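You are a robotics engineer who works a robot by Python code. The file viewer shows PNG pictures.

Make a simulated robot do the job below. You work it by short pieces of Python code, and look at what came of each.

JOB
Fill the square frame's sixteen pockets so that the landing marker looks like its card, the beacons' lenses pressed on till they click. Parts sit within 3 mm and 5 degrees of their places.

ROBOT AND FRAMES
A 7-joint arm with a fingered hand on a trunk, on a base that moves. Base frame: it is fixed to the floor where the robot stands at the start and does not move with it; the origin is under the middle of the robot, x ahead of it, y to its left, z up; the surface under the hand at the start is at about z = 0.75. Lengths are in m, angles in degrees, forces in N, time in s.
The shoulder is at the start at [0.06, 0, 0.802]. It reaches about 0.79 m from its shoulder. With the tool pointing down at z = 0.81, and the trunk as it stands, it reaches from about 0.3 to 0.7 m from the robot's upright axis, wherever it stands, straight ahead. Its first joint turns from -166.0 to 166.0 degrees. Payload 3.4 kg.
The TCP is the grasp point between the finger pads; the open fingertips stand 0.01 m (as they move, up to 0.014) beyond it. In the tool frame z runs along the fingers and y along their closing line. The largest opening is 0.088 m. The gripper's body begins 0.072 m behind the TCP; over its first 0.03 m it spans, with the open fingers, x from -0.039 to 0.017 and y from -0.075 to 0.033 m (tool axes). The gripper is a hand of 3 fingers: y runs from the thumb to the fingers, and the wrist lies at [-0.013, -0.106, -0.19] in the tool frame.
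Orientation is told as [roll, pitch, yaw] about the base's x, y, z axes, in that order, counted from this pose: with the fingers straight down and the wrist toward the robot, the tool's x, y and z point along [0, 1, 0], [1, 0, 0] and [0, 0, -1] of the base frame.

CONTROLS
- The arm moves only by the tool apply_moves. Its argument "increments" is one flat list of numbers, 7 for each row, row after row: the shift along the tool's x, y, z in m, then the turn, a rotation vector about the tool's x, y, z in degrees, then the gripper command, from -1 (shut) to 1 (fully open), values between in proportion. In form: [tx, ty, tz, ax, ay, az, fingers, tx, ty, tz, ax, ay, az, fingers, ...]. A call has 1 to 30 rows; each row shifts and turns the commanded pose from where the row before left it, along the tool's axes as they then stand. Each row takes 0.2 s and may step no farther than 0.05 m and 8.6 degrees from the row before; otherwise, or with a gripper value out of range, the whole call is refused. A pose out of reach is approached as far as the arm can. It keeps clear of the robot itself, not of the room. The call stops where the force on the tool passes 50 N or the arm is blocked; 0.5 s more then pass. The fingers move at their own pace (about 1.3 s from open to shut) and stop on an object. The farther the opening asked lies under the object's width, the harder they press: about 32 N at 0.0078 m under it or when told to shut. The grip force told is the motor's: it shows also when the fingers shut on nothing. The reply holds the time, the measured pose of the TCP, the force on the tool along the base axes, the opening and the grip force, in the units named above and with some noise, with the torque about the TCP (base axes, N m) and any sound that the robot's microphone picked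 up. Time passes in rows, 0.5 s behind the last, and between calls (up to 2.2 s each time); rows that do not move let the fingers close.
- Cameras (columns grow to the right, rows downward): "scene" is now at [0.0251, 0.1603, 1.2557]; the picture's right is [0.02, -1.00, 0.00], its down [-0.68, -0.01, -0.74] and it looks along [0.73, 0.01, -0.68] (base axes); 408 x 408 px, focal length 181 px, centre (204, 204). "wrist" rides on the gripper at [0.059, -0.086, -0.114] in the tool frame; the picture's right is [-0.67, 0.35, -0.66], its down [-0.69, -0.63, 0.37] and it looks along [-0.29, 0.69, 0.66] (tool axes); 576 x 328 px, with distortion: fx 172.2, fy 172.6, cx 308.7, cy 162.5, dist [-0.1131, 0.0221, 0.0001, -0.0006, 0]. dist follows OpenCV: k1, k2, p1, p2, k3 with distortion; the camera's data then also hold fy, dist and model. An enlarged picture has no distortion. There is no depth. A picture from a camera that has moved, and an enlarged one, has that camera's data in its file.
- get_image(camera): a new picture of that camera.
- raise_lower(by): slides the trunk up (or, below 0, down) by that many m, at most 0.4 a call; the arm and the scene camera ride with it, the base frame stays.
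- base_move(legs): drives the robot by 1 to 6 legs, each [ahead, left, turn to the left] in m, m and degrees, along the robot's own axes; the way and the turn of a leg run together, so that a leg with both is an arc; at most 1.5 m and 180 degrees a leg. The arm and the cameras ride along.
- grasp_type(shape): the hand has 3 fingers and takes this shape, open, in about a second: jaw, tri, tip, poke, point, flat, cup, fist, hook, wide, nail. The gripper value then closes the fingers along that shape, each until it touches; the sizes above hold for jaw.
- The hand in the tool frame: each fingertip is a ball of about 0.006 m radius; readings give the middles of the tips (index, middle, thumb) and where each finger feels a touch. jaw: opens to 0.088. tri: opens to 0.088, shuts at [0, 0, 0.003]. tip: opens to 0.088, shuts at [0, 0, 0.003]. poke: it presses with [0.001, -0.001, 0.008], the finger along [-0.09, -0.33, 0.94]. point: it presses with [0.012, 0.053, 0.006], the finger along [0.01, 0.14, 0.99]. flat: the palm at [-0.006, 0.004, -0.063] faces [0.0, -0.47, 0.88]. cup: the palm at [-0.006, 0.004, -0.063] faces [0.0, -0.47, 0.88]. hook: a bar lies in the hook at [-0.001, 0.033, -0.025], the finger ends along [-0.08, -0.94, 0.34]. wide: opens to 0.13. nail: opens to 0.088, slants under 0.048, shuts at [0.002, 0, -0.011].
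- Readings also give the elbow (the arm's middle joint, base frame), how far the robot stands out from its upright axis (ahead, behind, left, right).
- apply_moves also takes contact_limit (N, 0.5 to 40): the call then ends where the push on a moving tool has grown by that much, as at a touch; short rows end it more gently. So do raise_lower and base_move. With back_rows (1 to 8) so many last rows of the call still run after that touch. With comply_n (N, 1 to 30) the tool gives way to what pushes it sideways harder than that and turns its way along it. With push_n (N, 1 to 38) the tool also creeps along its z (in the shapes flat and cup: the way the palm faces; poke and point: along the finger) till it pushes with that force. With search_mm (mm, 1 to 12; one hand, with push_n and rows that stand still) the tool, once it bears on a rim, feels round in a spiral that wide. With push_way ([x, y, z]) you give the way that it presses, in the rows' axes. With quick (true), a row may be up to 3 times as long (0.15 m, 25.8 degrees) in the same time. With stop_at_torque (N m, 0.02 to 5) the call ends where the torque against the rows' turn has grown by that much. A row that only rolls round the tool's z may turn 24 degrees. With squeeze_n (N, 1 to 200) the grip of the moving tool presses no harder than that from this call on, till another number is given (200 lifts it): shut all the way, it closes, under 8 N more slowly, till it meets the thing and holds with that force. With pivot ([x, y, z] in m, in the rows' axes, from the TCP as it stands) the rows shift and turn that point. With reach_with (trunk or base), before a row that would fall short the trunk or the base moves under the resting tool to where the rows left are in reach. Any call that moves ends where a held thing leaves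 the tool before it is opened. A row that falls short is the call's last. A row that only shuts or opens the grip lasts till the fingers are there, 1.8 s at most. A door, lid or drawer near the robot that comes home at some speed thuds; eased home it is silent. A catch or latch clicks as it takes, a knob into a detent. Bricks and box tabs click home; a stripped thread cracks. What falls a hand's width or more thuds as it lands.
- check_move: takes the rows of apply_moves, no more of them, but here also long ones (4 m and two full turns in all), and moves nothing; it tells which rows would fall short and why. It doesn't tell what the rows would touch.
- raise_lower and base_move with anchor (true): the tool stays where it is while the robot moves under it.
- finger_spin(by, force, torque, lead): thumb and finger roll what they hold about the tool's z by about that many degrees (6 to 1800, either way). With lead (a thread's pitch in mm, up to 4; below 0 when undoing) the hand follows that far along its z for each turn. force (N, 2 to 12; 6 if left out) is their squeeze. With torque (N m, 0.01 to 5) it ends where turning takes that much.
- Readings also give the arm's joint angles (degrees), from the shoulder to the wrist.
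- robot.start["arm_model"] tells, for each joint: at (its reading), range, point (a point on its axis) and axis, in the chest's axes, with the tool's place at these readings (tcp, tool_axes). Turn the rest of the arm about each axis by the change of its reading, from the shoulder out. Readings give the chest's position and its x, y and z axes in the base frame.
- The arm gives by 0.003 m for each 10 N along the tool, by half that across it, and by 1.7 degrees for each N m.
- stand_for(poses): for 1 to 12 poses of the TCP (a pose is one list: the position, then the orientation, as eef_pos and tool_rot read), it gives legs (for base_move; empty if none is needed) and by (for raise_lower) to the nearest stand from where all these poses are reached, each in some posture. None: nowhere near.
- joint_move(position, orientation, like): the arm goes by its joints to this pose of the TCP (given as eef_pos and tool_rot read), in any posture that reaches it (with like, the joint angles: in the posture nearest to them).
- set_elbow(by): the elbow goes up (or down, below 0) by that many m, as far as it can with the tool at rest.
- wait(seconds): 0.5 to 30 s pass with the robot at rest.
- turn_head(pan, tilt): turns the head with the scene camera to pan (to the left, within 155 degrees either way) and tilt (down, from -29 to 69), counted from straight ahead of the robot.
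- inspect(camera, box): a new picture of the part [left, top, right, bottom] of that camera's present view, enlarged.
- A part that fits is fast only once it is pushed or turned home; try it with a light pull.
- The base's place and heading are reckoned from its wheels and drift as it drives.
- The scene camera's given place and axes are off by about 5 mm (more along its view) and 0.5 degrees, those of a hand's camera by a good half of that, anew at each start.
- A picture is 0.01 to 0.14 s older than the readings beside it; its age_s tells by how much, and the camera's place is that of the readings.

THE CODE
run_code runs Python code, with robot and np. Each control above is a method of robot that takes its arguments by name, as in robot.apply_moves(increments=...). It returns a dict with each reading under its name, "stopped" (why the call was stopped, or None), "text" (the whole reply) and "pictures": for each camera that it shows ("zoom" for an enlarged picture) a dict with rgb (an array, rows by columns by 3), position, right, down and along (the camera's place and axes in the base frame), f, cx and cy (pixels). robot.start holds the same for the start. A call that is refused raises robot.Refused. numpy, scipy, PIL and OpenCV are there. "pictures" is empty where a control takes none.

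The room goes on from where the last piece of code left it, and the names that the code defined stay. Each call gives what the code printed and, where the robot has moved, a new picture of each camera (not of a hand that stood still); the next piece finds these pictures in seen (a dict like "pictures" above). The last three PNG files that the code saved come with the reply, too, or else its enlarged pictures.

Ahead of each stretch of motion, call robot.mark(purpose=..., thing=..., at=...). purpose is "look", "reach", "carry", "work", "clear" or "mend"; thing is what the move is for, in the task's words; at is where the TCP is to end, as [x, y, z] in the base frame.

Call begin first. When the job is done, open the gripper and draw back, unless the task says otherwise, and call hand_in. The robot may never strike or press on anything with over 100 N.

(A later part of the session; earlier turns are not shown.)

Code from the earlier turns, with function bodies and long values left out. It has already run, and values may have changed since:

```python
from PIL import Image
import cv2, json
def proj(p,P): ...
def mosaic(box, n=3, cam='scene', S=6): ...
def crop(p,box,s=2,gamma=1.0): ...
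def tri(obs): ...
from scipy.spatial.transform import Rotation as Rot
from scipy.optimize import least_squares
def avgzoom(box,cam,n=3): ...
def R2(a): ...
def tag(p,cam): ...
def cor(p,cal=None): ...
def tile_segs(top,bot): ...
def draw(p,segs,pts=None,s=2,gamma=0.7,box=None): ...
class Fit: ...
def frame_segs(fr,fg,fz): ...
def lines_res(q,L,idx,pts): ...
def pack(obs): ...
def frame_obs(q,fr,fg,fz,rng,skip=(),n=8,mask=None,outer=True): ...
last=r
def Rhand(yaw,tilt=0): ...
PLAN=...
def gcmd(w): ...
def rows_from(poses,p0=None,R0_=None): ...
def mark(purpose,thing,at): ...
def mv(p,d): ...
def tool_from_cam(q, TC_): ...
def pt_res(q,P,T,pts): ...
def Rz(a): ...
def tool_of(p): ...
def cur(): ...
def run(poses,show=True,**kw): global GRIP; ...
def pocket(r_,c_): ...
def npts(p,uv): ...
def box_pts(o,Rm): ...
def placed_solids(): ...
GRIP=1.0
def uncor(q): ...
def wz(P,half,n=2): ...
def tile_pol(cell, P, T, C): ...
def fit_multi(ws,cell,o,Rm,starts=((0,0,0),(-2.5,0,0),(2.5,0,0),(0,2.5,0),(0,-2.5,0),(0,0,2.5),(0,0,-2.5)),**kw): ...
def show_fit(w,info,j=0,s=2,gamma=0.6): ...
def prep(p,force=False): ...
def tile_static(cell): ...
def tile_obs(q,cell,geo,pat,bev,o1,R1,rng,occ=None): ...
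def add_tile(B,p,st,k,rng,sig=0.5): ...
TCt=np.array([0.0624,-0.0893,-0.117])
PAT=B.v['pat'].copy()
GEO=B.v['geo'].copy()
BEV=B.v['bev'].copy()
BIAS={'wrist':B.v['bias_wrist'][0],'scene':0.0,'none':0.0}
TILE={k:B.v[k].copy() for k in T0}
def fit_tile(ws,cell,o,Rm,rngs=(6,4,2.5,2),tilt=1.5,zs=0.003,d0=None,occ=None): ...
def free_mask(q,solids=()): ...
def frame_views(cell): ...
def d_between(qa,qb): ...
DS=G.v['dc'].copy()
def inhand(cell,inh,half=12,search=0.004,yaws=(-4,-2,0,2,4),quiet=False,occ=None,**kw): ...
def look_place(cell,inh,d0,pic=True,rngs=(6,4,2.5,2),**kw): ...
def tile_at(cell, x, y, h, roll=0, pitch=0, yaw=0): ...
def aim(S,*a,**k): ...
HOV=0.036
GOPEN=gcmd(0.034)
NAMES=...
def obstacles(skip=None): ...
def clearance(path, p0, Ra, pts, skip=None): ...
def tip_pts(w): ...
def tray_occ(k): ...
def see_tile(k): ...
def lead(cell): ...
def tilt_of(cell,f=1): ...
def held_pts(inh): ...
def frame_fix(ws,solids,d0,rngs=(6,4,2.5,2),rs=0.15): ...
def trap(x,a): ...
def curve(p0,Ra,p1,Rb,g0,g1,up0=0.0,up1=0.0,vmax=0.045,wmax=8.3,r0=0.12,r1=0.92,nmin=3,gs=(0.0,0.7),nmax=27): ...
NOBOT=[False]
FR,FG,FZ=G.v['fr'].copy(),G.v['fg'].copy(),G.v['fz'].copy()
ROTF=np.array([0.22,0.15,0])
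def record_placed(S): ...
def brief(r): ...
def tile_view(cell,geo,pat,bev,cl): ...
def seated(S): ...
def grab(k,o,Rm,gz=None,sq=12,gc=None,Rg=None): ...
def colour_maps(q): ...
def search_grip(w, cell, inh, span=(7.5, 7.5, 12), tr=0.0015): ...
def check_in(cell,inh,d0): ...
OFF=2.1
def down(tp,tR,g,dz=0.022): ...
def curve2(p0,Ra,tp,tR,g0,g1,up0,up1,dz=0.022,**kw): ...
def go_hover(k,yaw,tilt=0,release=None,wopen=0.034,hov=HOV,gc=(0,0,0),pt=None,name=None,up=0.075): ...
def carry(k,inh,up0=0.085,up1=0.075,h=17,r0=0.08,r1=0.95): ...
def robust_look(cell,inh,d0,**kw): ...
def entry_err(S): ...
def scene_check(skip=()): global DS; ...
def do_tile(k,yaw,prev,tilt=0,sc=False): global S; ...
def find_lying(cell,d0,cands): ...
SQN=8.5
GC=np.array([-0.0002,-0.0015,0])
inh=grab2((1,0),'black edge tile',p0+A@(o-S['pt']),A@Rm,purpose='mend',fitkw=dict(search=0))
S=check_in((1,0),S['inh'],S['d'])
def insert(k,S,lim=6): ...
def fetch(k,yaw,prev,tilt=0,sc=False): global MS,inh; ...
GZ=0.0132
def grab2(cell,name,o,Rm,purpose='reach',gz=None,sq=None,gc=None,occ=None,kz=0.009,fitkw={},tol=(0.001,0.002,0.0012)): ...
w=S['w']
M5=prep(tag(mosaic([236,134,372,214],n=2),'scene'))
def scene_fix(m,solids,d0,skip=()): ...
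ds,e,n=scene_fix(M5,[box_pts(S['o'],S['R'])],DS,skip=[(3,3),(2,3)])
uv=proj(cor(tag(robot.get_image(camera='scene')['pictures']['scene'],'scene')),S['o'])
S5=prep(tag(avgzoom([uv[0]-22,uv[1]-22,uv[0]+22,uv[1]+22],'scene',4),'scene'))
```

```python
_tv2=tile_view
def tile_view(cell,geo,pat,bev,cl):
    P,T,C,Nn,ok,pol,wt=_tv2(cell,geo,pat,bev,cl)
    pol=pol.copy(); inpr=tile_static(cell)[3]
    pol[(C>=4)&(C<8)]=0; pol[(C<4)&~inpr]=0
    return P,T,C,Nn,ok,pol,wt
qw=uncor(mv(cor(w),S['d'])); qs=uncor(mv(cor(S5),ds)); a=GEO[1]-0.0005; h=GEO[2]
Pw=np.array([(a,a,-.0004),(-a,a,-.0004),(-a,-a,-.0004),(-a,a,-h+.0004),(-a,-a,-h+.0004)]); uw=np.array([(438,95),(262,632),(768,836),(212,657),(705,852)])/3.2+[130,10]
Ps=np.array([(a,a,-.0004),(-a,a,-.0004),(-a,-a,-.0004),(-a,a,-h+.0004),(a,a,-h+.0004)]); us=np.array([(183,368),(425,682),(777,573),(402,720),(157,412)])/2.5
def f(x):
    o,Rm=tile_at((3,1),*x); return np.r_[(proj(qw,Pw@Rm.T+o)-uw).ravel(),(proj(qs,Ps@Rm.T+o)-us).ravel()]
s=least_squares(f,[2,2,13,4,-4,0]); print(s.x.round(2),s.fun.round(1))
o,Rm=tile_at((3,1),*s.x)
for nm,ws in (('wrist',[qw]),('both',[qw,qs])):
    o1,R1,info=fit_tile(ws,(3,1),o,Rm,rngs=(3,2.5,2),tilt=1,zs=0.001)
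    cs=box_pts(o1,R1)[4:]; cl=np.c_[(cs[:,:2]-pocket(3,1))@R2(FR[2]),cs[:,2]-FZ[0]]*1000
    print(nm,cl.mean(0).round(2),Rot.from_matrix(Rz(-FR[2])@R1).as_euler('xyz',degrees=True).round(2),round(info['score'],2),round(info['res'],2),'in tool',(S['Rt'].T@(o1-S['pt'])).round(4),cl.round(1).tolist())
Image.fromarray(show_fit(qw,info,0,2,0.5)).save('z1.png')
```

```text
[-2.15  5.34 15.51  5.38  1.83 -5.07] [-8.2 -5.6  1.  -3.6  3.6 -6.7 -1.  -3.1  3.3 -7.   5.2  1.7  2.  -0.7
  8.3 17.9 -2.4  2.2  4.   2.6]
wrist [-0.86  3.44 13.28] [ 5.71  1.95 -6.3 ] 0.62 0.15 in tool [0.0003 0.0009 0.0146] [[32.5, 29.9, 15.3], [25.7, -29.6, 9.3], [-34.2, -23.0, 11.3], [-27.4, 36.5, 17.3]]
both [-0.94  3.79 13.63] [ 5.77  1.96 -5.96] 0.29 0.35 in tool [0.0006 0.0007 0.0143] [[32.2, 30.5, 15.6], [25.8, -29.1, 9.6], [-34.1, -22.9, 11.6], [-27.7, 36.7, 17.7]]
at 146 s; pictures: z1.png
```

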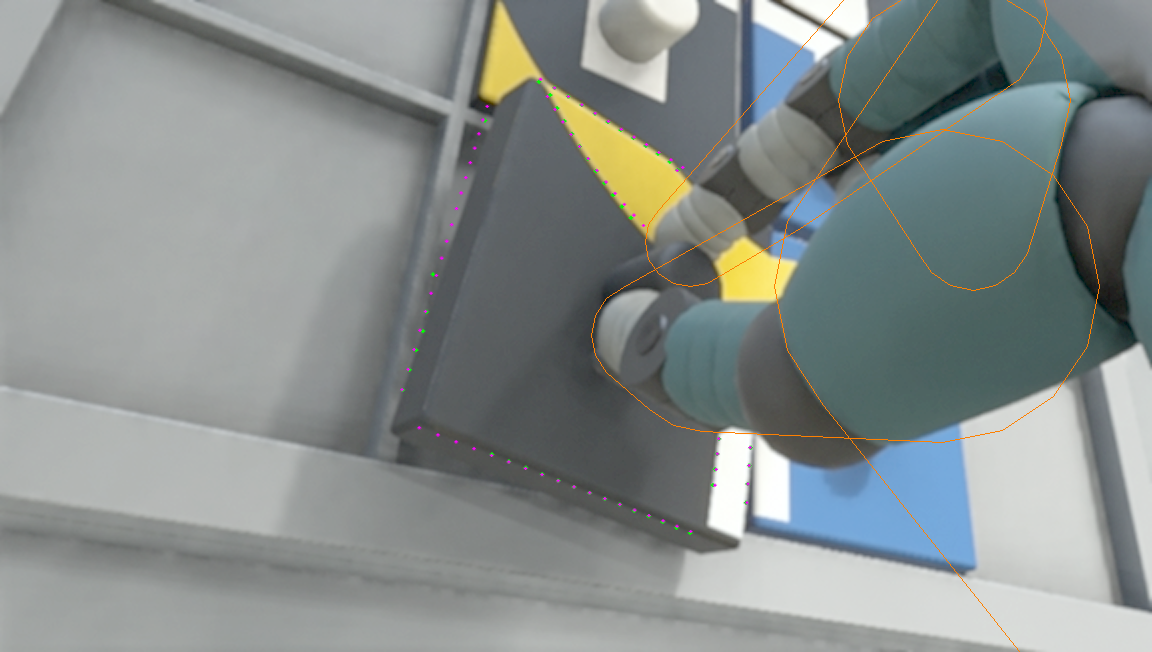

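```python
def toP(X): return np.r_[(X[:2]-pocket(3,1))@R2(FR[2]),X[2]-FZ[0]]*1000
for nm,i,j in (('far-left top',0,0),('near-left top',1,1),('near-right top',2,2),('near-left bottom',3,3)):
    X,e=tri([(qw,uw[i]),(qs,us[j])]); print(nm,toP(X).round(1),e)
print(toP(qw['position']).round(0),toP(qs['position']).round(0))
L,N,K=frame_segs(FR,FG,FZ); Lt=[l for l,k in zip(L,K) if k[2]]
bx=box_pts(o,Rm); sg=tile_segs(bx[:4],bx[4:])
Image.fromarray(draw(qs,Lt+sg,us,s=2.5,gamma=0.5)).save('z2.png'); Image.fromarray(draw(qw,Lt+sg,uw,s=2.2,gamma=0.5)).save('z1.png')
```

```text
far-left top [38.4 22.7 15.9] [array([ 0.5, -0.6]), array([0. , 0.8])]
near-left top [-28.9  36.3  28.1] [array([-0.2, -2.2]), array([1.4, 1.1])]
near-right top [-44.2   7.7  57.3] [array([-4.6, -3.7]), array([ 4.9, -0.2])]
near-left bottom [-29.9  37.7  21.8] [array([-0.2, -1.6]), array([1. , 0.8])]
[-70.  86. 156.] [-256.  432.  478.]
at 146 s; pictures: z2.png, z1.png
```

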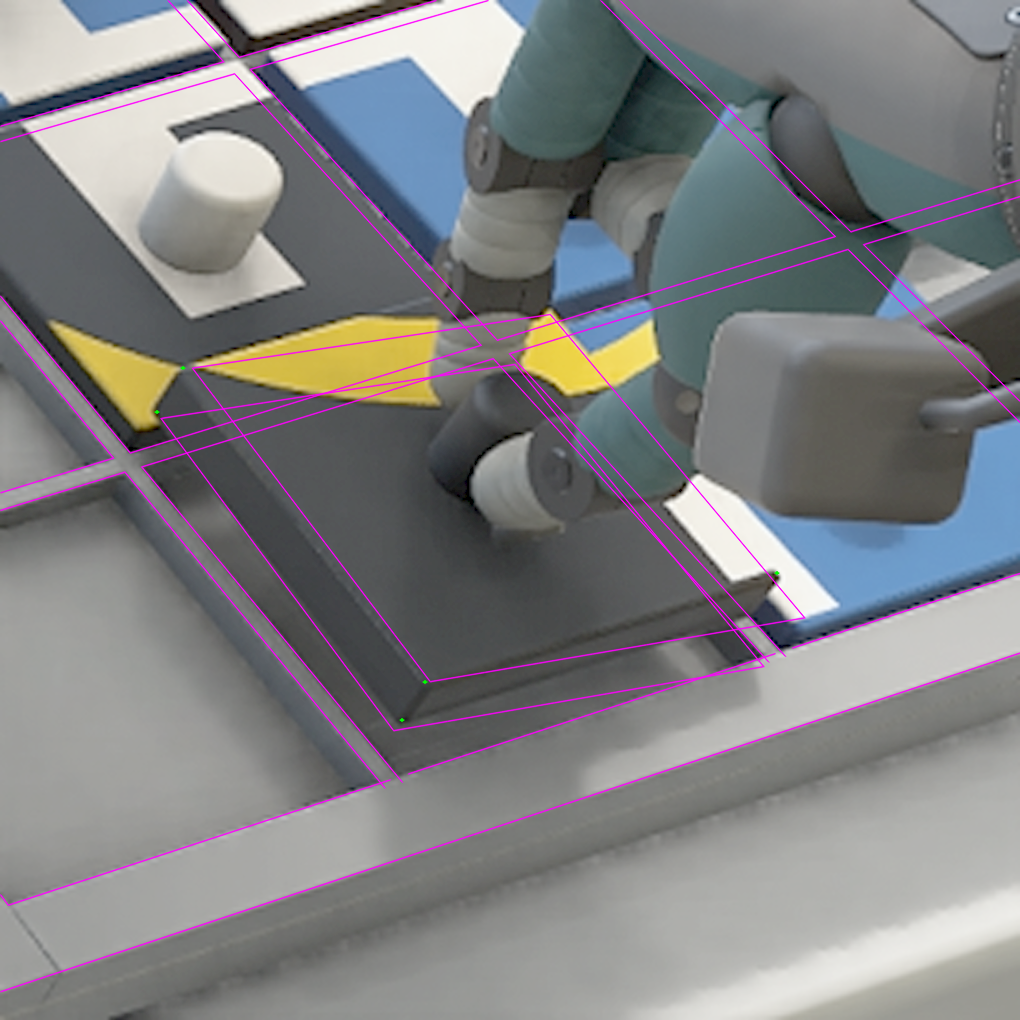

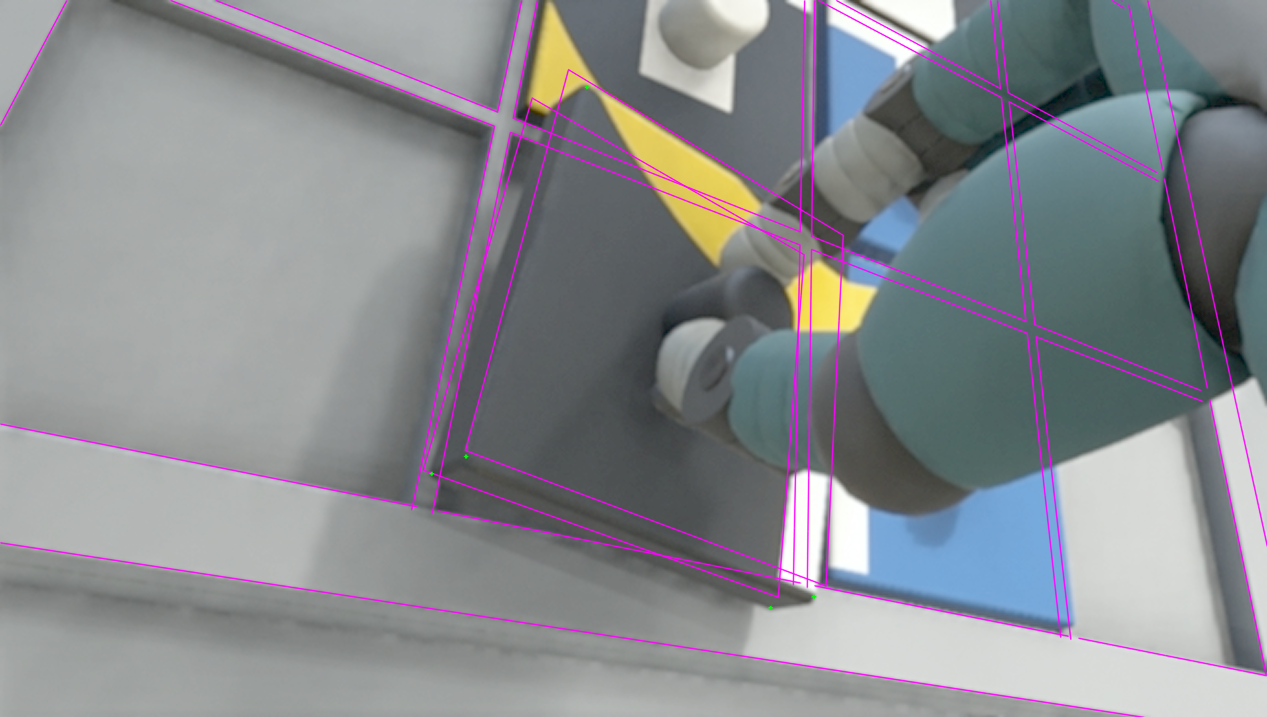

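```python
pin=S['pt']+S['Rt']@np.array([0.0003,-0.0022,0.0036]); print('pinch',toP(pin).round(1),'ages',w['age_s'],S5['age_s'])
for nm,q,P,u in (('wrist',qw,Pw,uw),('scene',qs,Ps,us)):
    def f(x):
        o,Rm=tile_at((3,1),*x); return np.r_[(proj(q,P@Rm.T+o)-u).ravel(),(o+Rm@[0,0,0.009]-pin)*1000*0.5]
    s=least_squares(f,[2,2,13,4,-4,0]); print(nm,s.x.round(2),s.fun.round(1))
    o,Rm=tile_at((3,1),*s.x); o1,R1,info=fit_tile([q],(3,1),o,Rm,rngs=(3,2.5,2),tilt=1,zs=0.001)
    cs=box_pts(o1,R1)[4:]; cl=np.array([toP(c) for c in cs])
    print('   ',cl.mean(0).round(2),Rot.from_matrix(Rz(-FR[2])@R1).as_euler('xyz',degrees=True).round(2),round(info['score'],2),round(info['res'],2),'in tool',(S['Rt'].T@(o1-S['pt'])).round(4),cl.round(1).tolist())
    Image.fromarray(show_fit(q,info,0,2,0.5)).save(nm[0]+'9.png')
```

```text
pinch [-4.2  2.8 34.2] ages 0.125 0.109
wrist [-2.61  2.88 13.38  5.17 -0.77 -7.04] [-0.5 -0.3  0.5  0.6  0.1  1.2 -0.5 -0.9  0.4 -0.7  0.8 -0.6 -0.9]
    [-3.43  3.94 14.95] [ 6.01 -1.76 -6.31] 0.75 0.23 in tool [-0.0003 -0.0022  0.0127] [[29.7, 30.4, 19.0], [23.3, -29.1, 12.7], [-36.5, -22.5, 10.9], [-30.2, 37.0, 17.2]]
scene [ 4.09  1.65 13.01  2.09 -2.2  -0.14] [-1.3 -0.7  2.3  0.1  2.4  1.2 -1.5  1.  -2.  -1.3  3.9  0.5 -1. ]
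    [ 4.31  1.24 12.11] [ 2.26 -2.09  0.22] 0.63 0.21 in tool [0.0005 0.0056 0.0159] [[34.2, 31.4, 14.4], [34.6, -28.7, 12.0], [-25.6, -29.0, 9.8], [-25.9, 31.2, 12.2]]
at 146 s; pictures: w9.png, s9.png
```

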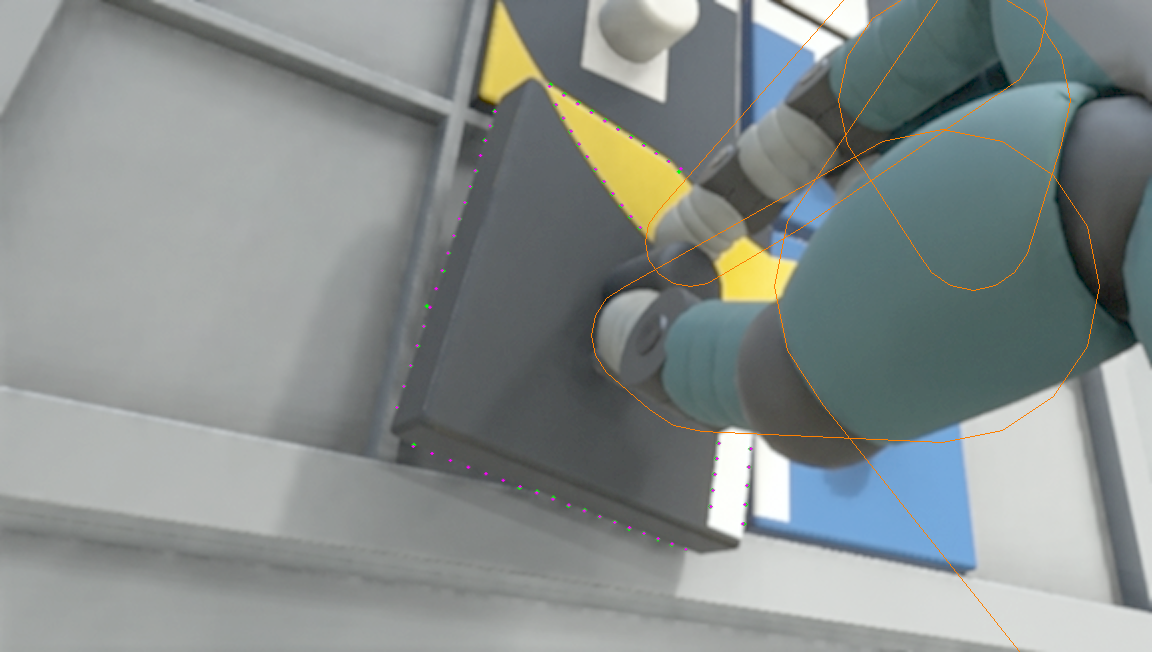

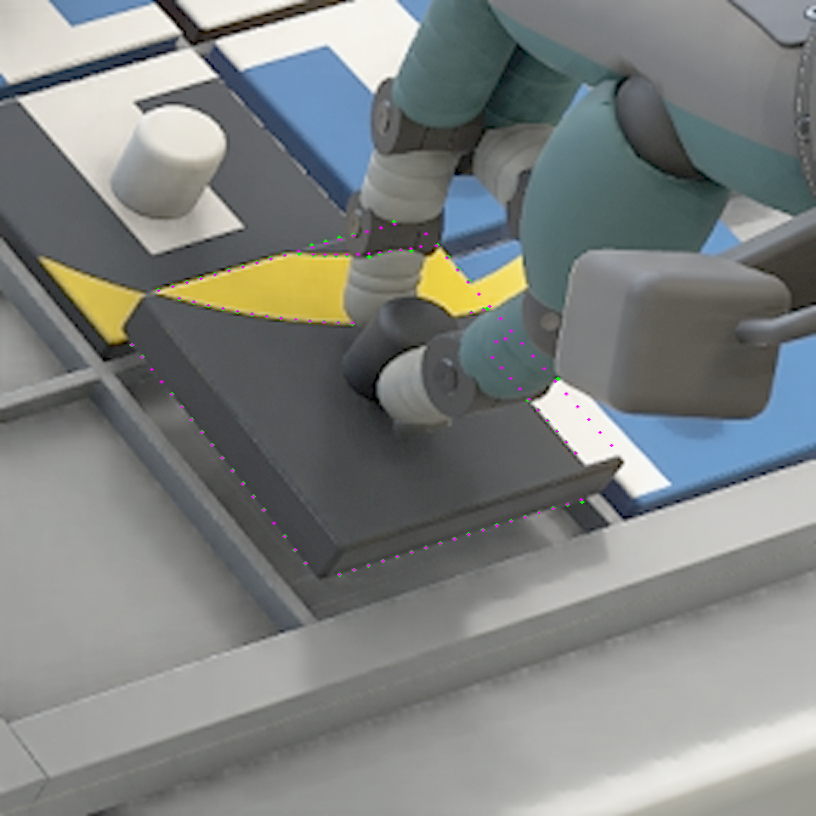

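```python
def fit_held(w,cell,inh,kz=0.009,yaws=(0,-3,3,-6,6,-9,9),tilts=(0,-3,3),ls=1.0):
    q=cor(w); pt_,Rt_=tool_of(w); o=pt_+Rt_@inh[0]; Rm=Rt_@inh[1]; piv=o+Rm@[0,0,kz]; best=None
    def pose(d):
        Q=Rot.from_rotvec(Rt_@np.radians(d[:3])).as_matrix(); return piv+Rt_@d[3:]/1000+Q@(o-piv),Q@Rm
    for tl in tilts:
        for yw in yaws:
            d=np.array([0,tl,yw,0,0,0.])
            for rng in (5,3,2):
                o1,R1=pose(d); ob=tile_obs(q,cell,GEO,PAT,BEV,o1,R1,rng)
                if ob is None or len(ob['I'])<8: break
                G=Fit(); G.var('d',d,mean=np.zeros(6),sig=[1.0,2.0,6,ls,ls,ls*0.7])
                def fn(d,ob=ob):
                    o2,R2_=pose(d); return ob['wt']*(pt_res(q,ob['P'][ob['I']]@R2_.T+o2,ob['T'][ob['I']]@R2_.T,ob['pts'])-BIAS['wrist']*ob['br'])/max(rng/6,0.35)
                G.add(['d'],fn); G.solve(4); d=G.v['d']
            else:
                sc_=np.exp(-0.5*(G.r/1.5)**2).sum()/ob['tot']; val=sc_-0.01*((d[3:]/ls)**2).sum()-0.004*d[0]**2-0.001*d[1]**2
                if best is None or val>best[0]: best=(val,*pose(d),dict(res=np.median(np.abs(G.r))*0.35,n=len(G.r),tot=ob['tot'],score=sc_,sd=G.sd['d'],pts=[ob['pts']],P=ob['all'],d=d))
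            if best is not None and best[0]>0.88: return best[1:]
    return best[1:]
def held_look(cell,inh,d0,rngs=(6,4,2.5,2),**kw):
    pt_,Rt_=cur(); w=wz(box_pts(pt_+Rt_@inh[0],Rt_@inh[1]),12); o,Rm,info=fit_held(w,cell,inh,**kw)
    new=(Rt_.T@(o-pt_),Rt_.T@Rm); print('held: in tool',new[0].round(4),'change',info['d'].round(2),'res',round(info['res'],2),info['n'],'score',round(info['score'],2))
    ws=[w]+frame_views(cell); d,fi=frame_fix(ws,[box_pts(o,Rm)],d0,rngs)
    pt,Rt=tool_from_cam(mv(cor(w),d),TCt); of=pt+Rt@new[0]; Rf=Rt@new[1]
    loc=R2(-FR[2])@(of[:2]-pocket(*cell)); eul=Rot.from_matrix(Rz(-FR[2])@Rf).as_euler('xyz',degrees=True)
    cs=box_pts(of,Rf)[4:]; cl=np.c_[(cs[:,:2]-pocket(*cell))@R2(FR[2]),cs[:,2]-FZ[0]]*1000
    print('  frame fix',d.round(2),'res',round(fi['res'],2),fi['n']); print('  underside vs pocket mm',cl.mean(0).round(2),'deg',eul.round(2),'corner heights',cl[:,2].round(1))
    L,N,K=frame_segs(FR,FG,FZ); im=draw(mv(cor(w),d),[l for l,k in zip(L,K) if k[2] and k[:2]==tuple(cell)],fi['pts'][0],s=1.6,gamma=0.6)
    for uv in proj(cor(w),info['P']): cv2.circle(im,tuple(int(v) for v in ((uv*1.6-0.5)*16).round()),14,(0,255,255),-1,cv2.LINE_AA,4)
    Image.fromarray(im).save('w1.png')
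    return dict(inh=new,d=d,pt=pt,Rt=Rt,o=of,R=Rf,loc=loc,eul=eul,h=cl[:,2].mean()/1000,w=w,cell=cell,corners=cl,ws=ws,fi=fi,info=info)
def robust_look(cell,inh,d0,**kw): return held_look(cell,inh,d0,**kw)
def check_in(cell,inh,d0):
    NOBOT[0]=True
    try: return held_look(cell,inh,d0,tilts=(0,-4,4,-8,8),yaws=(0,-2.5,2.5,-5,5),ls=1.2)
    finally: NOBOT[0]=False
S=held_look((3,1),inh,np.array([0.23,0.17,-0.04,-0.33,-1.14,1.11]))
```

```text
held: in tool [-0.0003 -0.0022  0.0126] change [ 2.02  0.78  5.02 -0.78  0.45  0.06] res 0.26 49 score 0.6
  frame fix [ 0.22  0.17 -0.04 -0.29 -1.09  1.09] res 0.14 550
  underside vs pocket mm [ 4.69  0.6  11.6 ] deg [ 2.26 -2.33  0.44] corner heights [14.  11.6  9.2 11.6]
at 146 s; pictures: w1.png
```

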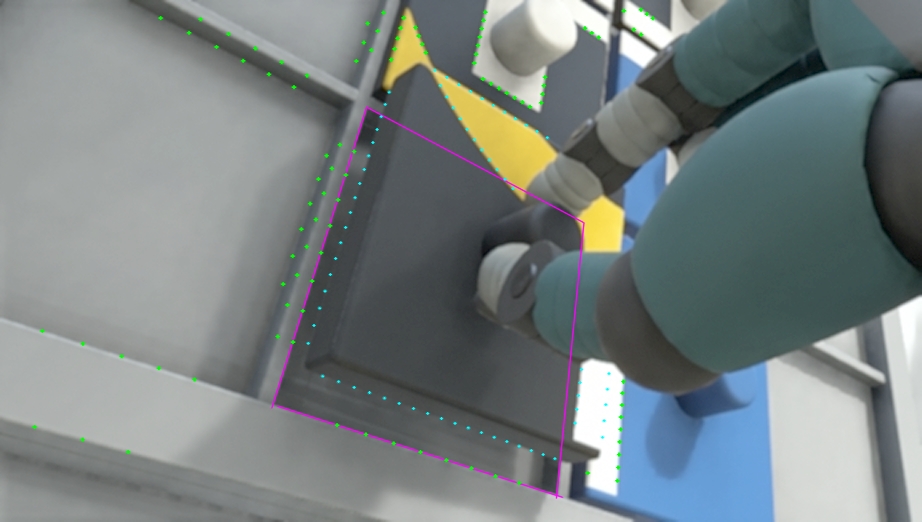

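```python
def insert_last(k,S,lim=6,first=11.5):
    cell=S['cell']; lx,ly=lead(cell); t=np.array(tilt_of(cell))
    wps=[(-OFF,first,1),(-OFF,8.8,1),(-OFF,6.9,1),(-0.3,6.7,1),(1.1,6.5,1),(1.0,4.1,0.45),(0.5,1.2,0)]
    path=[(*aim(S,lx*a,ly*a,h,*(t*f)),-1.0) for a,h,f in wps]
    mark('carry',NAMES[k],path[-1][0]); r=run(path,contact_limit=lim)
    return check_in(cell,S['inh'],S['d'])
def insert(k,S0,lim=6):
    global S
    S=S0; cell=S['cell']; lx,ly=lead(cell); t=np.array(tilt_of(cell)); first=13.0
    if np.abs(entry_err(S)).max()>1.8 or abs(S['eul'][2])>1.5:
        path=[(*aim(S,-lx*OFF,-ly*OFF,h,*t),-1.0) for h in (max(S['h']*1000-1.5,14.5),13.0)]
        mark('carry',NAMES[k],path[-1][0]); r=run(path,contact_limit=lim); assert not r['stopped']
        S=held_look(cell,S['inh'],S['d']); first=11.5
        assert S['info']['score']>0.55 and np.abs(entry_err(S)).max()<3.5 and abs(S['eul'][2])<4
    return insert_last(k,S,lim,first)
S=insert_last('K3',S,first=12.3); print(seated(S))
```

```text
t 147.7 F [0.0, 1.8, 2.0] w 0.01 gf 8.7 q [-2.9, -24.9, -62.4, 123.0, 7.0, 39.1, -50.5] chest [0.2738, 0.0173, 0.8012]
    touch: [[-0.0002, 0.0051, 0.0027], -, [0.0008, -0.0076, 0.0026]]
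    at [ 0.6314 -0.17    0.7845] miss mm [ 1.01 -1.33 -0.26] deg [ 0.14 -0.   -0.09]
held: in tool [ 0.0009 -0.0032  0.0111] change [-0.01 -0.84  0.34  1.25 -1.02 -1.55] res 0.09 32 score 0.94
  frame fix [ 0.49  0.09  0.25 -1.12 -1.94 -0.05] res 0.15 434
  underside vs pocket mm [-0.95 -0.44  1.13] deg [-0.44  0.   -0.17] corner heights [0.9 1.4 1.4 0.9]
True
at 148 s; pictures: scene, wrist, w1.png
```

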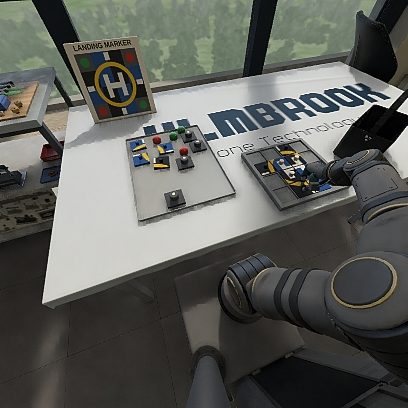

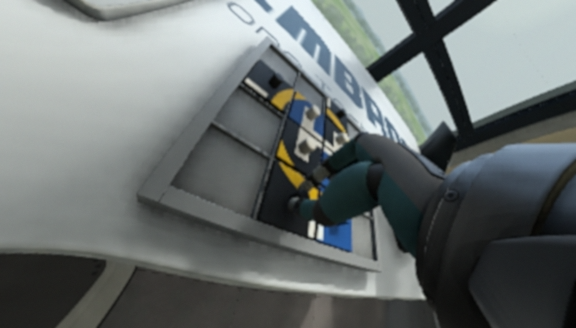

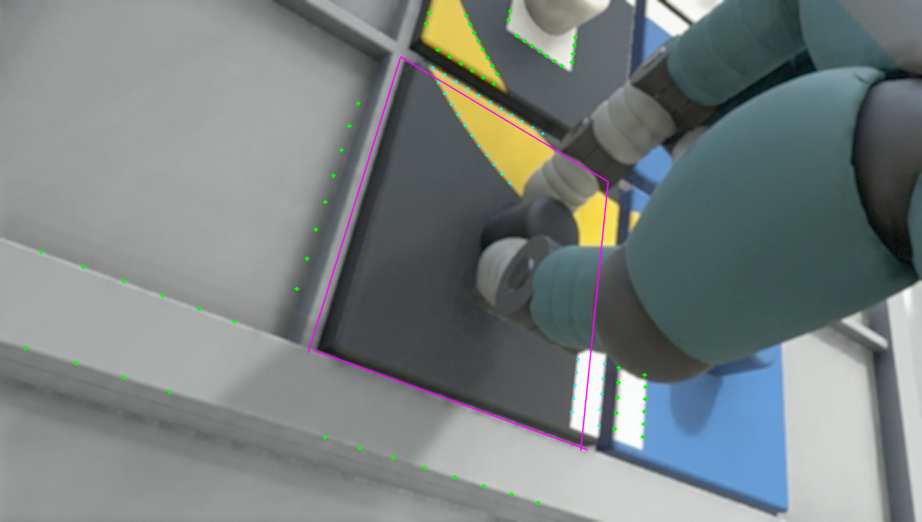

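```python
def do_tile(k,yaw,prev,tilt=0,sc=False):
    global S
    assert seated(S); record_placed(S)
    S=fetch(k,yaw,prev,tilt,sc)
    assert S['info']['score']>0.55 and S['fi']['res']<0.35 and np.abs(S['d'][3:]).max()<3.5 and np.abs(S['loc']).max()<0.009 and abs(S['eul'][2])<9
    S=insert(k,S); print('SEATED' if seated(S) else 'NOT SEATED')
do_tile('K1',40,'black edge tile')
```

```text
rows 19 clearance (np.float64(0.0032), (3, 1), 1) every row is in reach
t 154.0 F [-0.1, 1.1, -0.4] w 0.0314 gf 0.0 q [-16.1, 17.8, -8.7, 87.7, 14.3, 39.4, -19.0] chest [0.2747, 0.0178, 0.801]
    at [0.7682 0.3245 0.7971] miss mm [-0.81  0.59 -0.62] deg [-0.26  0.22  0.2 ]
tile [0.7684 0.3232 0.7616] [ -0.2   -0.   101.06] in tool [-0.0011 -0.0005  0.0355] turn vs guess [-0.18 -0.1   0.07] res 0.1 110 score 0.94 [0.15 0.11 0.08 0.08 0.03 0.13]
   vs map mm [ 0.42  0.4  -0.12]
t 155.0 F [-0.1, 0.8, 0.9] w 0.0314 gf 0.0 q [-15.3, 19.1, -8.0, 90.2, 15.5, 35.7, -20.6] chest [0.2748, 0.0178, 0.801]
    at [0.7687 0.3238 0.7746] miss mm [-0.72 -0.5  -0.66] deg [-0.03  0.15  0.04]
tile [0.7674 0.3227 0.7615] [ -0.3   -0.13 101.17] in tool [-0.     -0.0016  0.0131] turn vs guess [-0.15  0.06 -0.1 ] res 0.15 94 score 0.91 [0.18 0.16 0.1  0.09 0.03 0.13]
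knob off by mm [ 0.18 -0.24 -0.11]
t 156.8 F [0.1, 0.5, -0.3] w 0.0089 gf 8.6 q [-15.4, 19.1, -8.0, 90.2, 15.5, 35.7, -20.5] chest [0.2748, 0.0178, 0.8009]
    mean force: [0.17, 0.1, 0.3]
    touch: [[0.001, 0.0042, 0.0036], -, [0.0007, -0.0101, 0.0024]]
    at [0.7685 0.324  0.7744] miss mm [-0.23  0.23 -0.23] deg [-0.02  0.02 -0.02]
tile [0.7657 0.3223 0.7623] [ 1.3000e-01 -1.0000e-01  1.0387e+02] in tool [ 0.0005 -0.0031  0.0121] turn vs guess [ 0.4   0.16 -2.7 ] res 0.13 106 score 0.93 [0.19 0.16 0.1  0.07 0.03 0.1 ]
knob in tool [ 0.0005 -0.0032  0.0031] [[0.0011, 0.007, 0.0029], [-0.0075, -0.0033, -0.0436], [-0.0007, -0.0139, 0.0023]]
rows 23 clearance (np.float64(0.0104), 'bm', 3) every row is in reach hand [ -2.    5.8 -43.3]
t 161.9 F [-1.0, -0.5, 0.9] w 0.0084 gf 8.1 q [25.1, 21.2, -41.3, 86.5, 14.8, 46.6, -4.4] chest [0.275, 0.0162, 0.8013]
    touch: [[0.0004, 0.0036, 0.0033], -, [0.0005, -0.0097, 0.0025]]
    at [ 0.7339 -0.268   0.7996] miss mm [-1.19  1.35 -0.51] deg [ 0.38 -0.26 -0.04]
held: in tool [ 0.0008 -0.003   0.0119] change [ 0.49 -0.17  0.73  0.32  0.18 -0.17] res 0.11 104 score 0.9
  frame fix [ 0.18 -0.01  0.06 -0.85 -0.67  0.01] res 0.14 470
  underside vs pocket mm [-3.08  4.04 16.36] deg [ 4.75  3.98 -0.65] corner heights [16.8 11.8 16.  20.9]
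t 162.7 F [-0.7, 0.3, 1.1] w 0.0084 gf 9.1 q [25.3, 21.6, -41.1, 86.5, 14.9, 45.7, -4.9] chest [0.275, 0.0162, 0.8012]
    touch: [[0.0014, 0.0047, 0.0035], -, [0.0004, -0.0096, 0.0025]]
    at [ 0.7349 -0.2697  0.7966] miss mm [-0.58 -0.49  0.36] deg [ 0.07  0.26 -0.21]
held: in tool [ 0.0007 -0.0028  0.0122] change [-0.18 -0.07 -0.08 -0.08  0.18  0.27] res 0.1 103 score 0.9
  frame fix [ 0.27 -0.08  0.04  0.07 -0.66  0.27] res 0.14 458
  underside vs pocket mm [-1.82  1.49 13.22] deg [ 4.02  4.1  -0.13] corner heights [13.2  9.  13.3 17.5]
t 164.5 F [-1.9, 1.4, 0.0] w 0.0095 gf 8.7 q [24.4, 17.8, -40.4, 94.9, 16.0, 34.7, -6.7] chest [0.2748, 0.0163, 0.8012]
    touch: [[0.0015, 0.0031, 0.0031], -, [0.0013, -0.0101, 0.0021]]
    at [ 0.7365 -0.2697  0.7833] miss mm [ 0.74  0.2  -1.64] deg [-0.21 -0.16  0.2 ]
held: in tool [ 0.0009 -0.0035  0.012 ] change [-0.4   0.4   0.1   0.12 -0.73 -0.22] res 0.07 74 score 0.97
  frame fix [ 0.11  0.09  0.06 -0.41 -0.72  1.2 ] res 0.17 392
  underside vs pocket mm [ 0.23 -0.21  0.9 ] deg [-0.52 -0.41  0.11] corner heights [0.8 1.4 1.  0.4]
SEATED
at 165 s; pictures: scene, wrist, z1.png, w1.png
```

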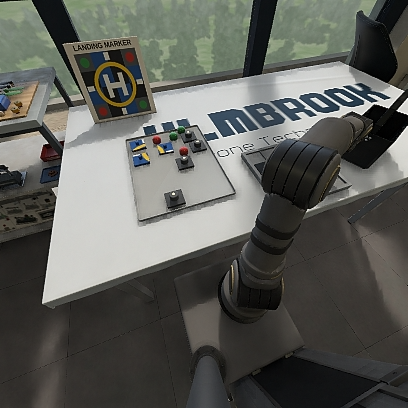

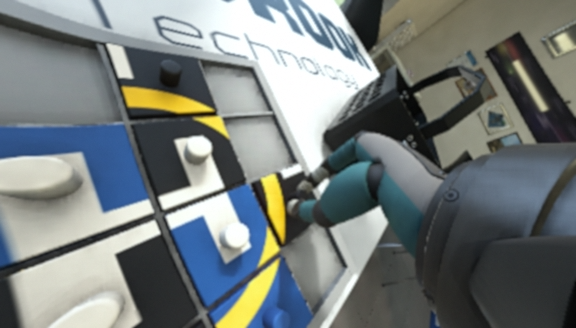

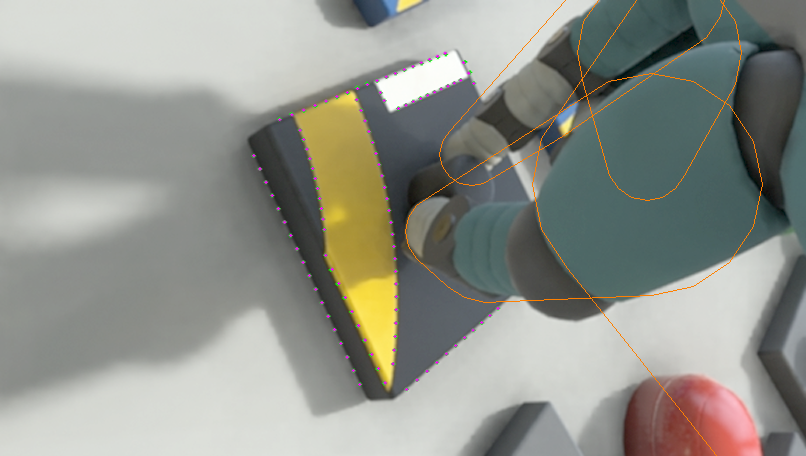

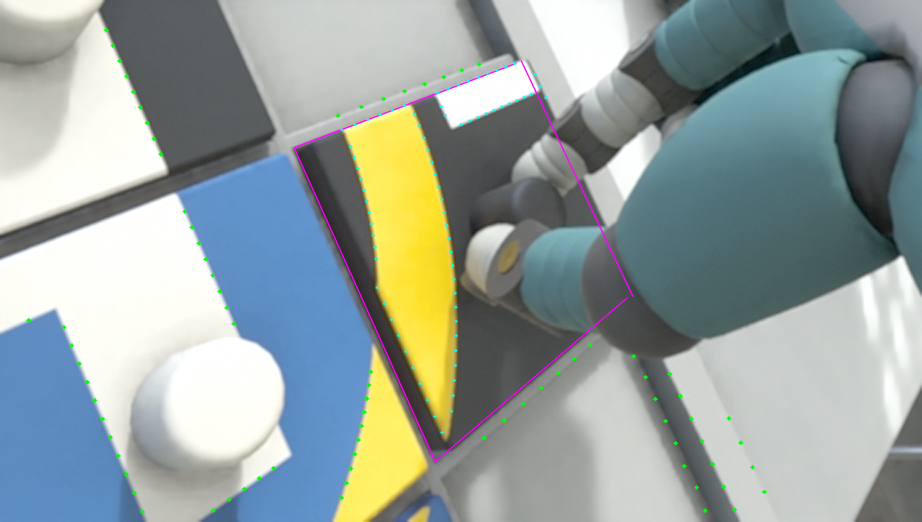

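```python
def go_hover(k,yaw,tilt=0,release=None,wopen=0.034,hov=HOV,gc=(0,0,0),pt=None,name=None,up=0.075,lift=0.015,wrel=None):
    g=gcmd(wopen); p0,Ra=cur()
    if release is not None:
        mark('clear',release,p0+[0,0,0.02]); gr=gcmd(wrel) if wrel else max(gcmd(last['width']+0.018),GOPEN); pre=[(p0,Ra,gr)]
    else: pre=[]; gr=GRIP
    Rg=Rhand(yaw,tilt); tp=(np.r_[TILE[k][:2],GEO[0]+hov] if pt is None else pt)-Rg@np.array(gc)
    lf=[(p0+[0,0,lift*0.3],Ra,gr),(p0+[0,0,lift],Ra,gr)] if lift else []
    path=lf+curve2(p0+[0,0,lift],Ra,tp,Rg,gr,g,up-lift,up-0.02,dz=0.018,gs=(0.2,0.7),r0=0.05)
    cl=clearance(path,p0,Ra,tip_pts(wopen),skip=k); ck=robot.check_move(increments=rows_from(path,p0,Ra))['text'].split('\n')[0]
    print('rows',len(path),'clearance',cl,ck); assert 'every row is in reach' in ck
    if pre: run(pre,show=False)
    mark('reach',name or NAMES[k],tp); return run(path)
do_tile('B3',12,'black edge tile')
```

```text
rows 25 clearance (np.float64(0.0077), (2, 3), 1) every row is in reach
t 171.5 F [0.0, 0.0, -0.7] w 0.0319 gf 0.1 q [-26.8, 34.9, -7.2, 62.9, -18.4, 51.3, 38.8] chest [0.2746, 0.0169, 0.8023]
    at [0.7883 0.4072 0.7965] miss mm [ 0.32  0.28 -1.14] deg [ 0.1  -0.13 -0.34]
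tile [0.7858 0.406  0.7607] [-0.19  0.15 20.15] in tool [-0.0007 -0.0028  0.0358] turn vs guess [ 0.12 -0.21  0.02] res 0.09 71 score 0.89 [0.15 0.14 0.09 0.08 0.05 0.13]
   vs map mm [-0.77 -0.44 -0.98]
t 172.5 F [-0.3, 0.1, -0.1] w 0.0319 gf 0.0 q [-27.3, 35.2, -7.8, 66.7, -19.1, 47.4, 40.5] chest [0.2746, 0.0169, 0.8023]
    at [0.789 0.407 0.774] miss mm [ 1.81  0.51 -0.37] deg [-0.11 -0.07 -0.16]
tile [0.7864 0.4064 0.7614] [-0.15  0.11 20.07] in tool [-0.     -0.0028  0.0126] turn vs guess [-0.03  0.04  0.08] res 0.08 55 score 0.9 [0.19 0.21 0.12 0.09 0.06 0.14]
knob off by mm [ 0.17 -1.23 -0.57]
t 174.3 F [-0.4, 0.2, 0.5] w 0.0073 gf 8.5 q [-27.3, 35.2, -7.8, 66.7, -19.1, 47.4, 40.5] chest [0.2746, 0.0169, 0.8023]
    mean force: [0.05, -0.19, 0.29]
    touch: [[0.0002, 0.0056, 0.0041], -, [-0.0001, -0.0083, 0.0029]]
    at [0.789  0.407  0.7739] miss mm [-0.01  0.   -0.11] deg [ 0.01  0.   -0.01]
tile [0.7866 0.4079 0.7634] [-1.38  1.84 19.78] in tool [ 0.0013 -0.0022  0.0105] turn vs guess [ 1.54 -1.47  0.27] res 0.15 65 score 0.86 [0.21 0.25 0.12 0.08 0.05 0.13]
knob in tool [ 0.0016 -0.0019  0.0016] [[0.0004, 0.0087, 0.0043], [-0.0071, -0.0024, -0.0448], [0.0002, -0.0119, 0.0021]]
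rows 21 clearance (np.float64(0.0242), (1, 0), 15) every row is in reach hand [-2.9  1.6 12.4]
t 179.0 F [0.0, -0.6, -0.4] w 0.007 gf 8.4 q [-9.9, -20.9, -53.1, 119.9, 3.0, 42.9, -40.4] chest [0.275, 0.0165, 0.8029]
    touch: [[-0.0002, 0.005, 0.0041], -, [0.0, -0.0073, 0.0028]]
    at [ 0.6713 -0.0906  0.8019] miss mm [ 3.53 -1.99  3.  ] deg [-0.01  0.31  0.42]
held: in tool [-0.0011 -0.002   0.0118] change [ 0.11  1.64  2.79 -2.64  0.28  1.25] res 0.11 66 score 0.92
  frame fix [ 0.15  0.28 -0.07 -0.02 -0.6   0.26] res 0.13 473
  underside vs pocket mm [-0.53 -7.39 18.52] deg [-2.13  4.3  -2.35] corner heights [15.1 17.4 21.9 19.7]
t 180.0 F [-0.5, 0.5, 0.3] w 0.007 gf 8.2 q [-9.0, -23.0, -51.3, 122.6, 1.2, 41.0, -41.6] chest [0.275, 0.0165, 0.8029]
    touch: [[0.0, 0.0055, 0.0038], -, [0.0, -0.0079, 0.0029]]
    at [ 0.6673 -0.0856  0.7972] miss mm [-0.16 -0.12  0.89] deg [ 0.18 -0.19 -0.18]
held: in tool [-0.0011 -0.002   0.0118] change [ 0.17 -0.14  0.26 -0.04  0.   -0.  ] res 0.07 67 score 0.96
  frame fix [-0.01  0.28  0.03  0.21  0.28  0.24] res 0.12 466
  underside vs pocket mm [-1.72 -1.7  13.96] deg [-4.18  3.98 -0.37] corner heights [ 9.7 14.1 18.2 13.9]
t 181.9 F [0.5, 0.8, 2.2] w 0.0075 gf 8.2 q [-14.1, -24.9, -59.4, 124.4, 6.8, 38.8, -47.7] chest [0.2748, 0.0165, 0.8029]
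    touch: [[-0.0003, 0.0049, 0.0043], -, [-0.0001, -0.0085, 0.002]]
    at [ 0.668  -0.0846  0.7837] miss mm [ 0.19  0.21 -1.03] deg [-0.17  0.11  0.28]
held: in tool [-0.0016 -0.0024  0.0112] change [-1.16  1.04 -0.79 -0.65 -0.56 -0.62] res 0.09 31 score 0.98
  frame fix [ 0.01  0.4  -0.02 -0.22 -0.14  0.62] res 0.11 356
  underside vs pocket mm [-0.35  0.08  0.9 ] deg [ 0.83 -0.98  1.05] corner heights [ 1.9  1.  -0.1  0.8]
SEATED
at 182 s; pictures: scene, wrist, z1.png, w1.png
```

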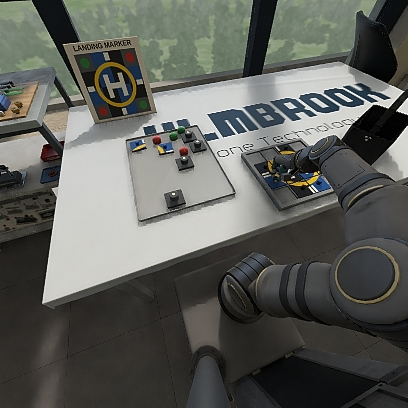

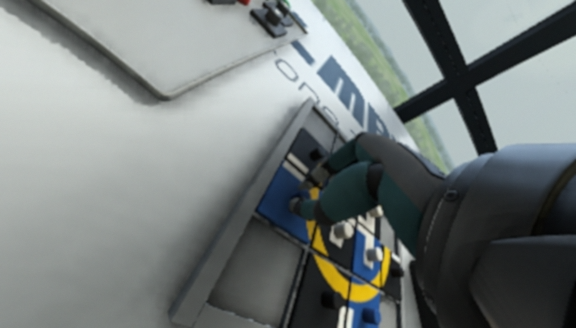

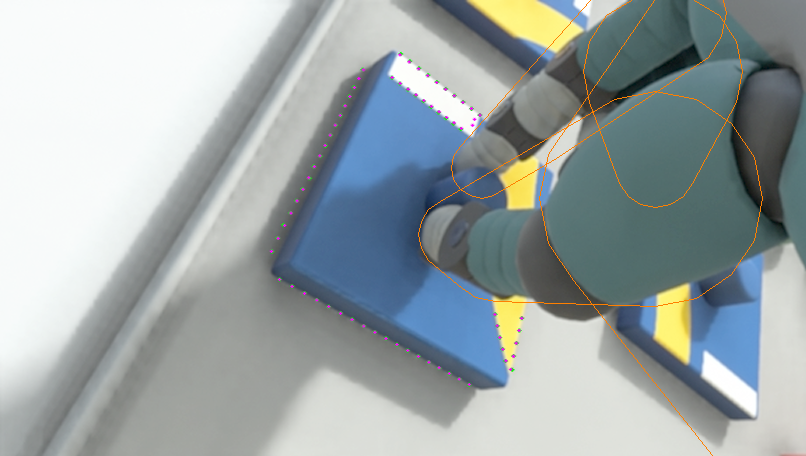

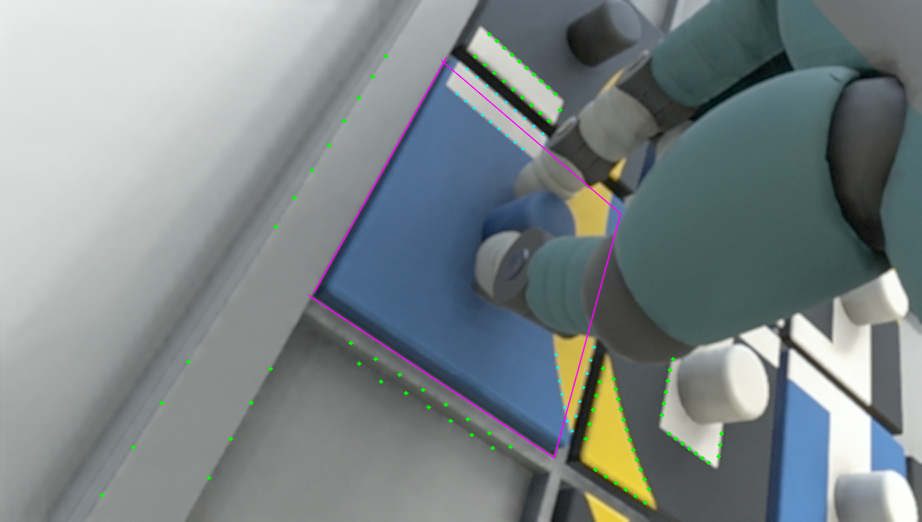

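```python
def grab2(cell,name,o,Rm,purpose='reach',gz=None,sq=None,gc=None,occ=None,kz=0.009,fitkw={},tol=(0.001,0.002,0.0012)):
    gz=GZ if gz is None else gz; gc=GC if gc is None else gc; sq=sq or SQN
    p0,Rg=cur(); want=gc+[0,0,gz-kz]
    tp=o+Rm@[0,0,kz]-Rg@want+[0,0,0.0005]; d=tp-p0
    path=[(p0+d*np.array([a,a,b]),Rg,GRIP) for a,b in((0.7,0.35),(1,0.8),(1,1))]
    mark(purpose,name,tp); r=run(path)
    pt_,Rt_=cur(); inh,o1,R1,w,info=inhand(cell,(Rt_.T@(o-pt_),Rt_.T@Rm),occ=occ,tilt=0.2,zs=0.001,**fitkw)
    e=inh[0]+inh[1]@[0,0,kz]-want; print('knob off by mm',(e*1000).round(2)); assert np.abs(e).max()<0.005
    e=np.where(np.abs(e)>np.array(tol),e*0.7,0); tp=pt_+Rt_@e
    path=([(tp,Rt_,gcmd(last['width']-0.006))] if e.any() else [])+[(tp,Rt_,-1.0)]
    r=run(path,squeeze_n=sq)
    pt2,Rt2=cur(); g=(Rt2.T@(o1-pt2),Rt2.T@R1); w=wz(box_pts(o1,R1),12); o1,R1,info=fit_held(w,cell,g,kz=kz,tilts=(0,)); inh=(Rt2.T@(o1-pt2),Rt2.T@R1)
    print('gripped: knob in tool',(inh[0]+inh[1]@[0,0,kz]).round(4),'change',info['d'].round(2),'score',round(info['score'],2),last['fingertips'])
    Image.fromarray(show_fit(w,info,0,1.4)).save('z1.png'); return inh
do_tile('B2',2,'blue edge tile',sc=True)
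```

```text
rows 18 clearance (np.float64(0.0065), (2, 0), 2) every row is in reach
t 187.5 F [-0.3, -0.5, 0.1] w 0.0336 gf 0.0 q [-20.5, 37.3, -15.5, 60.0, -10.4, 51.3, 33.8] chest [0.2753, 0.016, 0.8021]
    at [0.8557 0.3204 0.7968] miss mm [ 0.42  0.47 -0.85] deg [ 0.03 -0.04 -0.  ]
tile [0.8541 0.3204 0.7612] [-0.    0.1  16.71] in tool [ 0.0001 -0.0016  0.0356] turn vs guess [ 0.09 -0.03 -0.09] res 0.09 124 score 0.92 [0.13 0.12 0.07 0.06 0.05 0.14]
   vs map mm [ 0.38  0.75 -0.44]
t 188.7 F [0.1, 0.3, 0.1] w 0.0336 gf 0.0 q [-20.9, 37.8, -15.8, 63.1, -10.8, 48.0, 34.9] chest [0.2753, 0.016, 0.8021]
    at [0.8547 0.3197 0.7772] miss mm [-0.93 -0.96  2.26] deg [-0.2   0.02 -0.11]
tile [0.8527 0.3188 0.7613] [ 0.08  0.11 16.7 ] in tool [-0.0007 -0.002   0.0159] turn vs guess [0.04 0.07 0.01] res 0.06 108 score 0.94 [0.14 0.12 0.07 0.07 0.06 0.14]
knob off by mm [-0.57 -0.5   2.72]
t 190.8 F [0.2, -0.3, 0.4] w 0.0111 gf 8.3 q [-21.0, 37.6, -15.9, 63.7, -10.9, 47.6, 35.0] chest [0.2753, 0.016, 0.8021]
    touch: [[0.0001, 0.006, 0.0038], -, [0.0004, -0.007, 0.0022]]
    at [0.8552 0.3183 0.7747] miss mm [ 0.51 -1.39 -0.59] deg [0.08 0.01 0.02]
gripped: knob in tool [ 0.0001 -0.0027  0.0025] change [-0.72  1.19 -0.41 -0.55 -0.24 -1.9 ] score 0.7 [[0.0008, 0.0099, 0.0036], [-0.0068, -0.0027, -0.0441], [0.0001, -0.0117, 0.0018]]
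rows 22 clearance (np.float64(0.0066), 'R2', 2) every row is in reach hand [1.5 5.5 5.4]
t 195.6 F [-0.2, 0.9, -1.1] w 0.0109 gf 8.6 q [46.7, 35.9, -22.2, 61.7, 39.8, 66.9, -57.0] chest [0.274, 0.0157, 0.8014]
    touch: [[0.0005, 0.0073, 0.0032], -, [0.0003, -0.0067, 0.0017]]
    at [ 0.7948 -0.2438  0.798 ] miss mm [-1.14  0.15 -1.57] deg [ 0.02 -0.02 -0.04]
held: in tool [ 0.0007 -0.0022  0.0116] change [-0.06  0.34 -0.25  0.34  0.43  0.08] res 0.13 84 score 0.58
  frame fix [ 0.23  0.12  0.03  1.74 -0.48 -0.2 ] res 0.13 552
  underside vs pocket mm [-1.13  2.61 14.76] deg [4.61 3.84 0.24] corner heights [15.2 10.3 14.4 19.2]
t 197.6 F [-2.3, -1.2, 1.6] w 0.011 gf 6.0 q [46.1, 30.6, -20.7, 73.2, 42.6, 56.3, -64.2] chest [0.2737, 0.0156, 0.8014]
    touch: [[0.0, 0.0051, 0.0029], -, [0.0004, -0.008, 0.0022]]
    at [ 0.7951 -0.2436  0.7852] miss mm [-0.35  1.52  0.47] deg [0.11 0.07 0.01]
held: in tool [ 0.0002 -0.0015  0.013 ] change [ 0.64 -0.03 -0.   -0.46  0.77  1.41] res 0.07 86 score 0.93
  frame fix [ 0.18  0.1   0.06  1.   -1.   -0.74] res 0.13 435
  underside vs pocket mm [ 0.25  0.04 -0.24] deg [0.22 0.65 0.01] corner heights [-0.5 -0.7 -0.   0.2]
SEATED
at 198 s; pictures: scene, wrist, z2.png, z1.png, w1.png
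```

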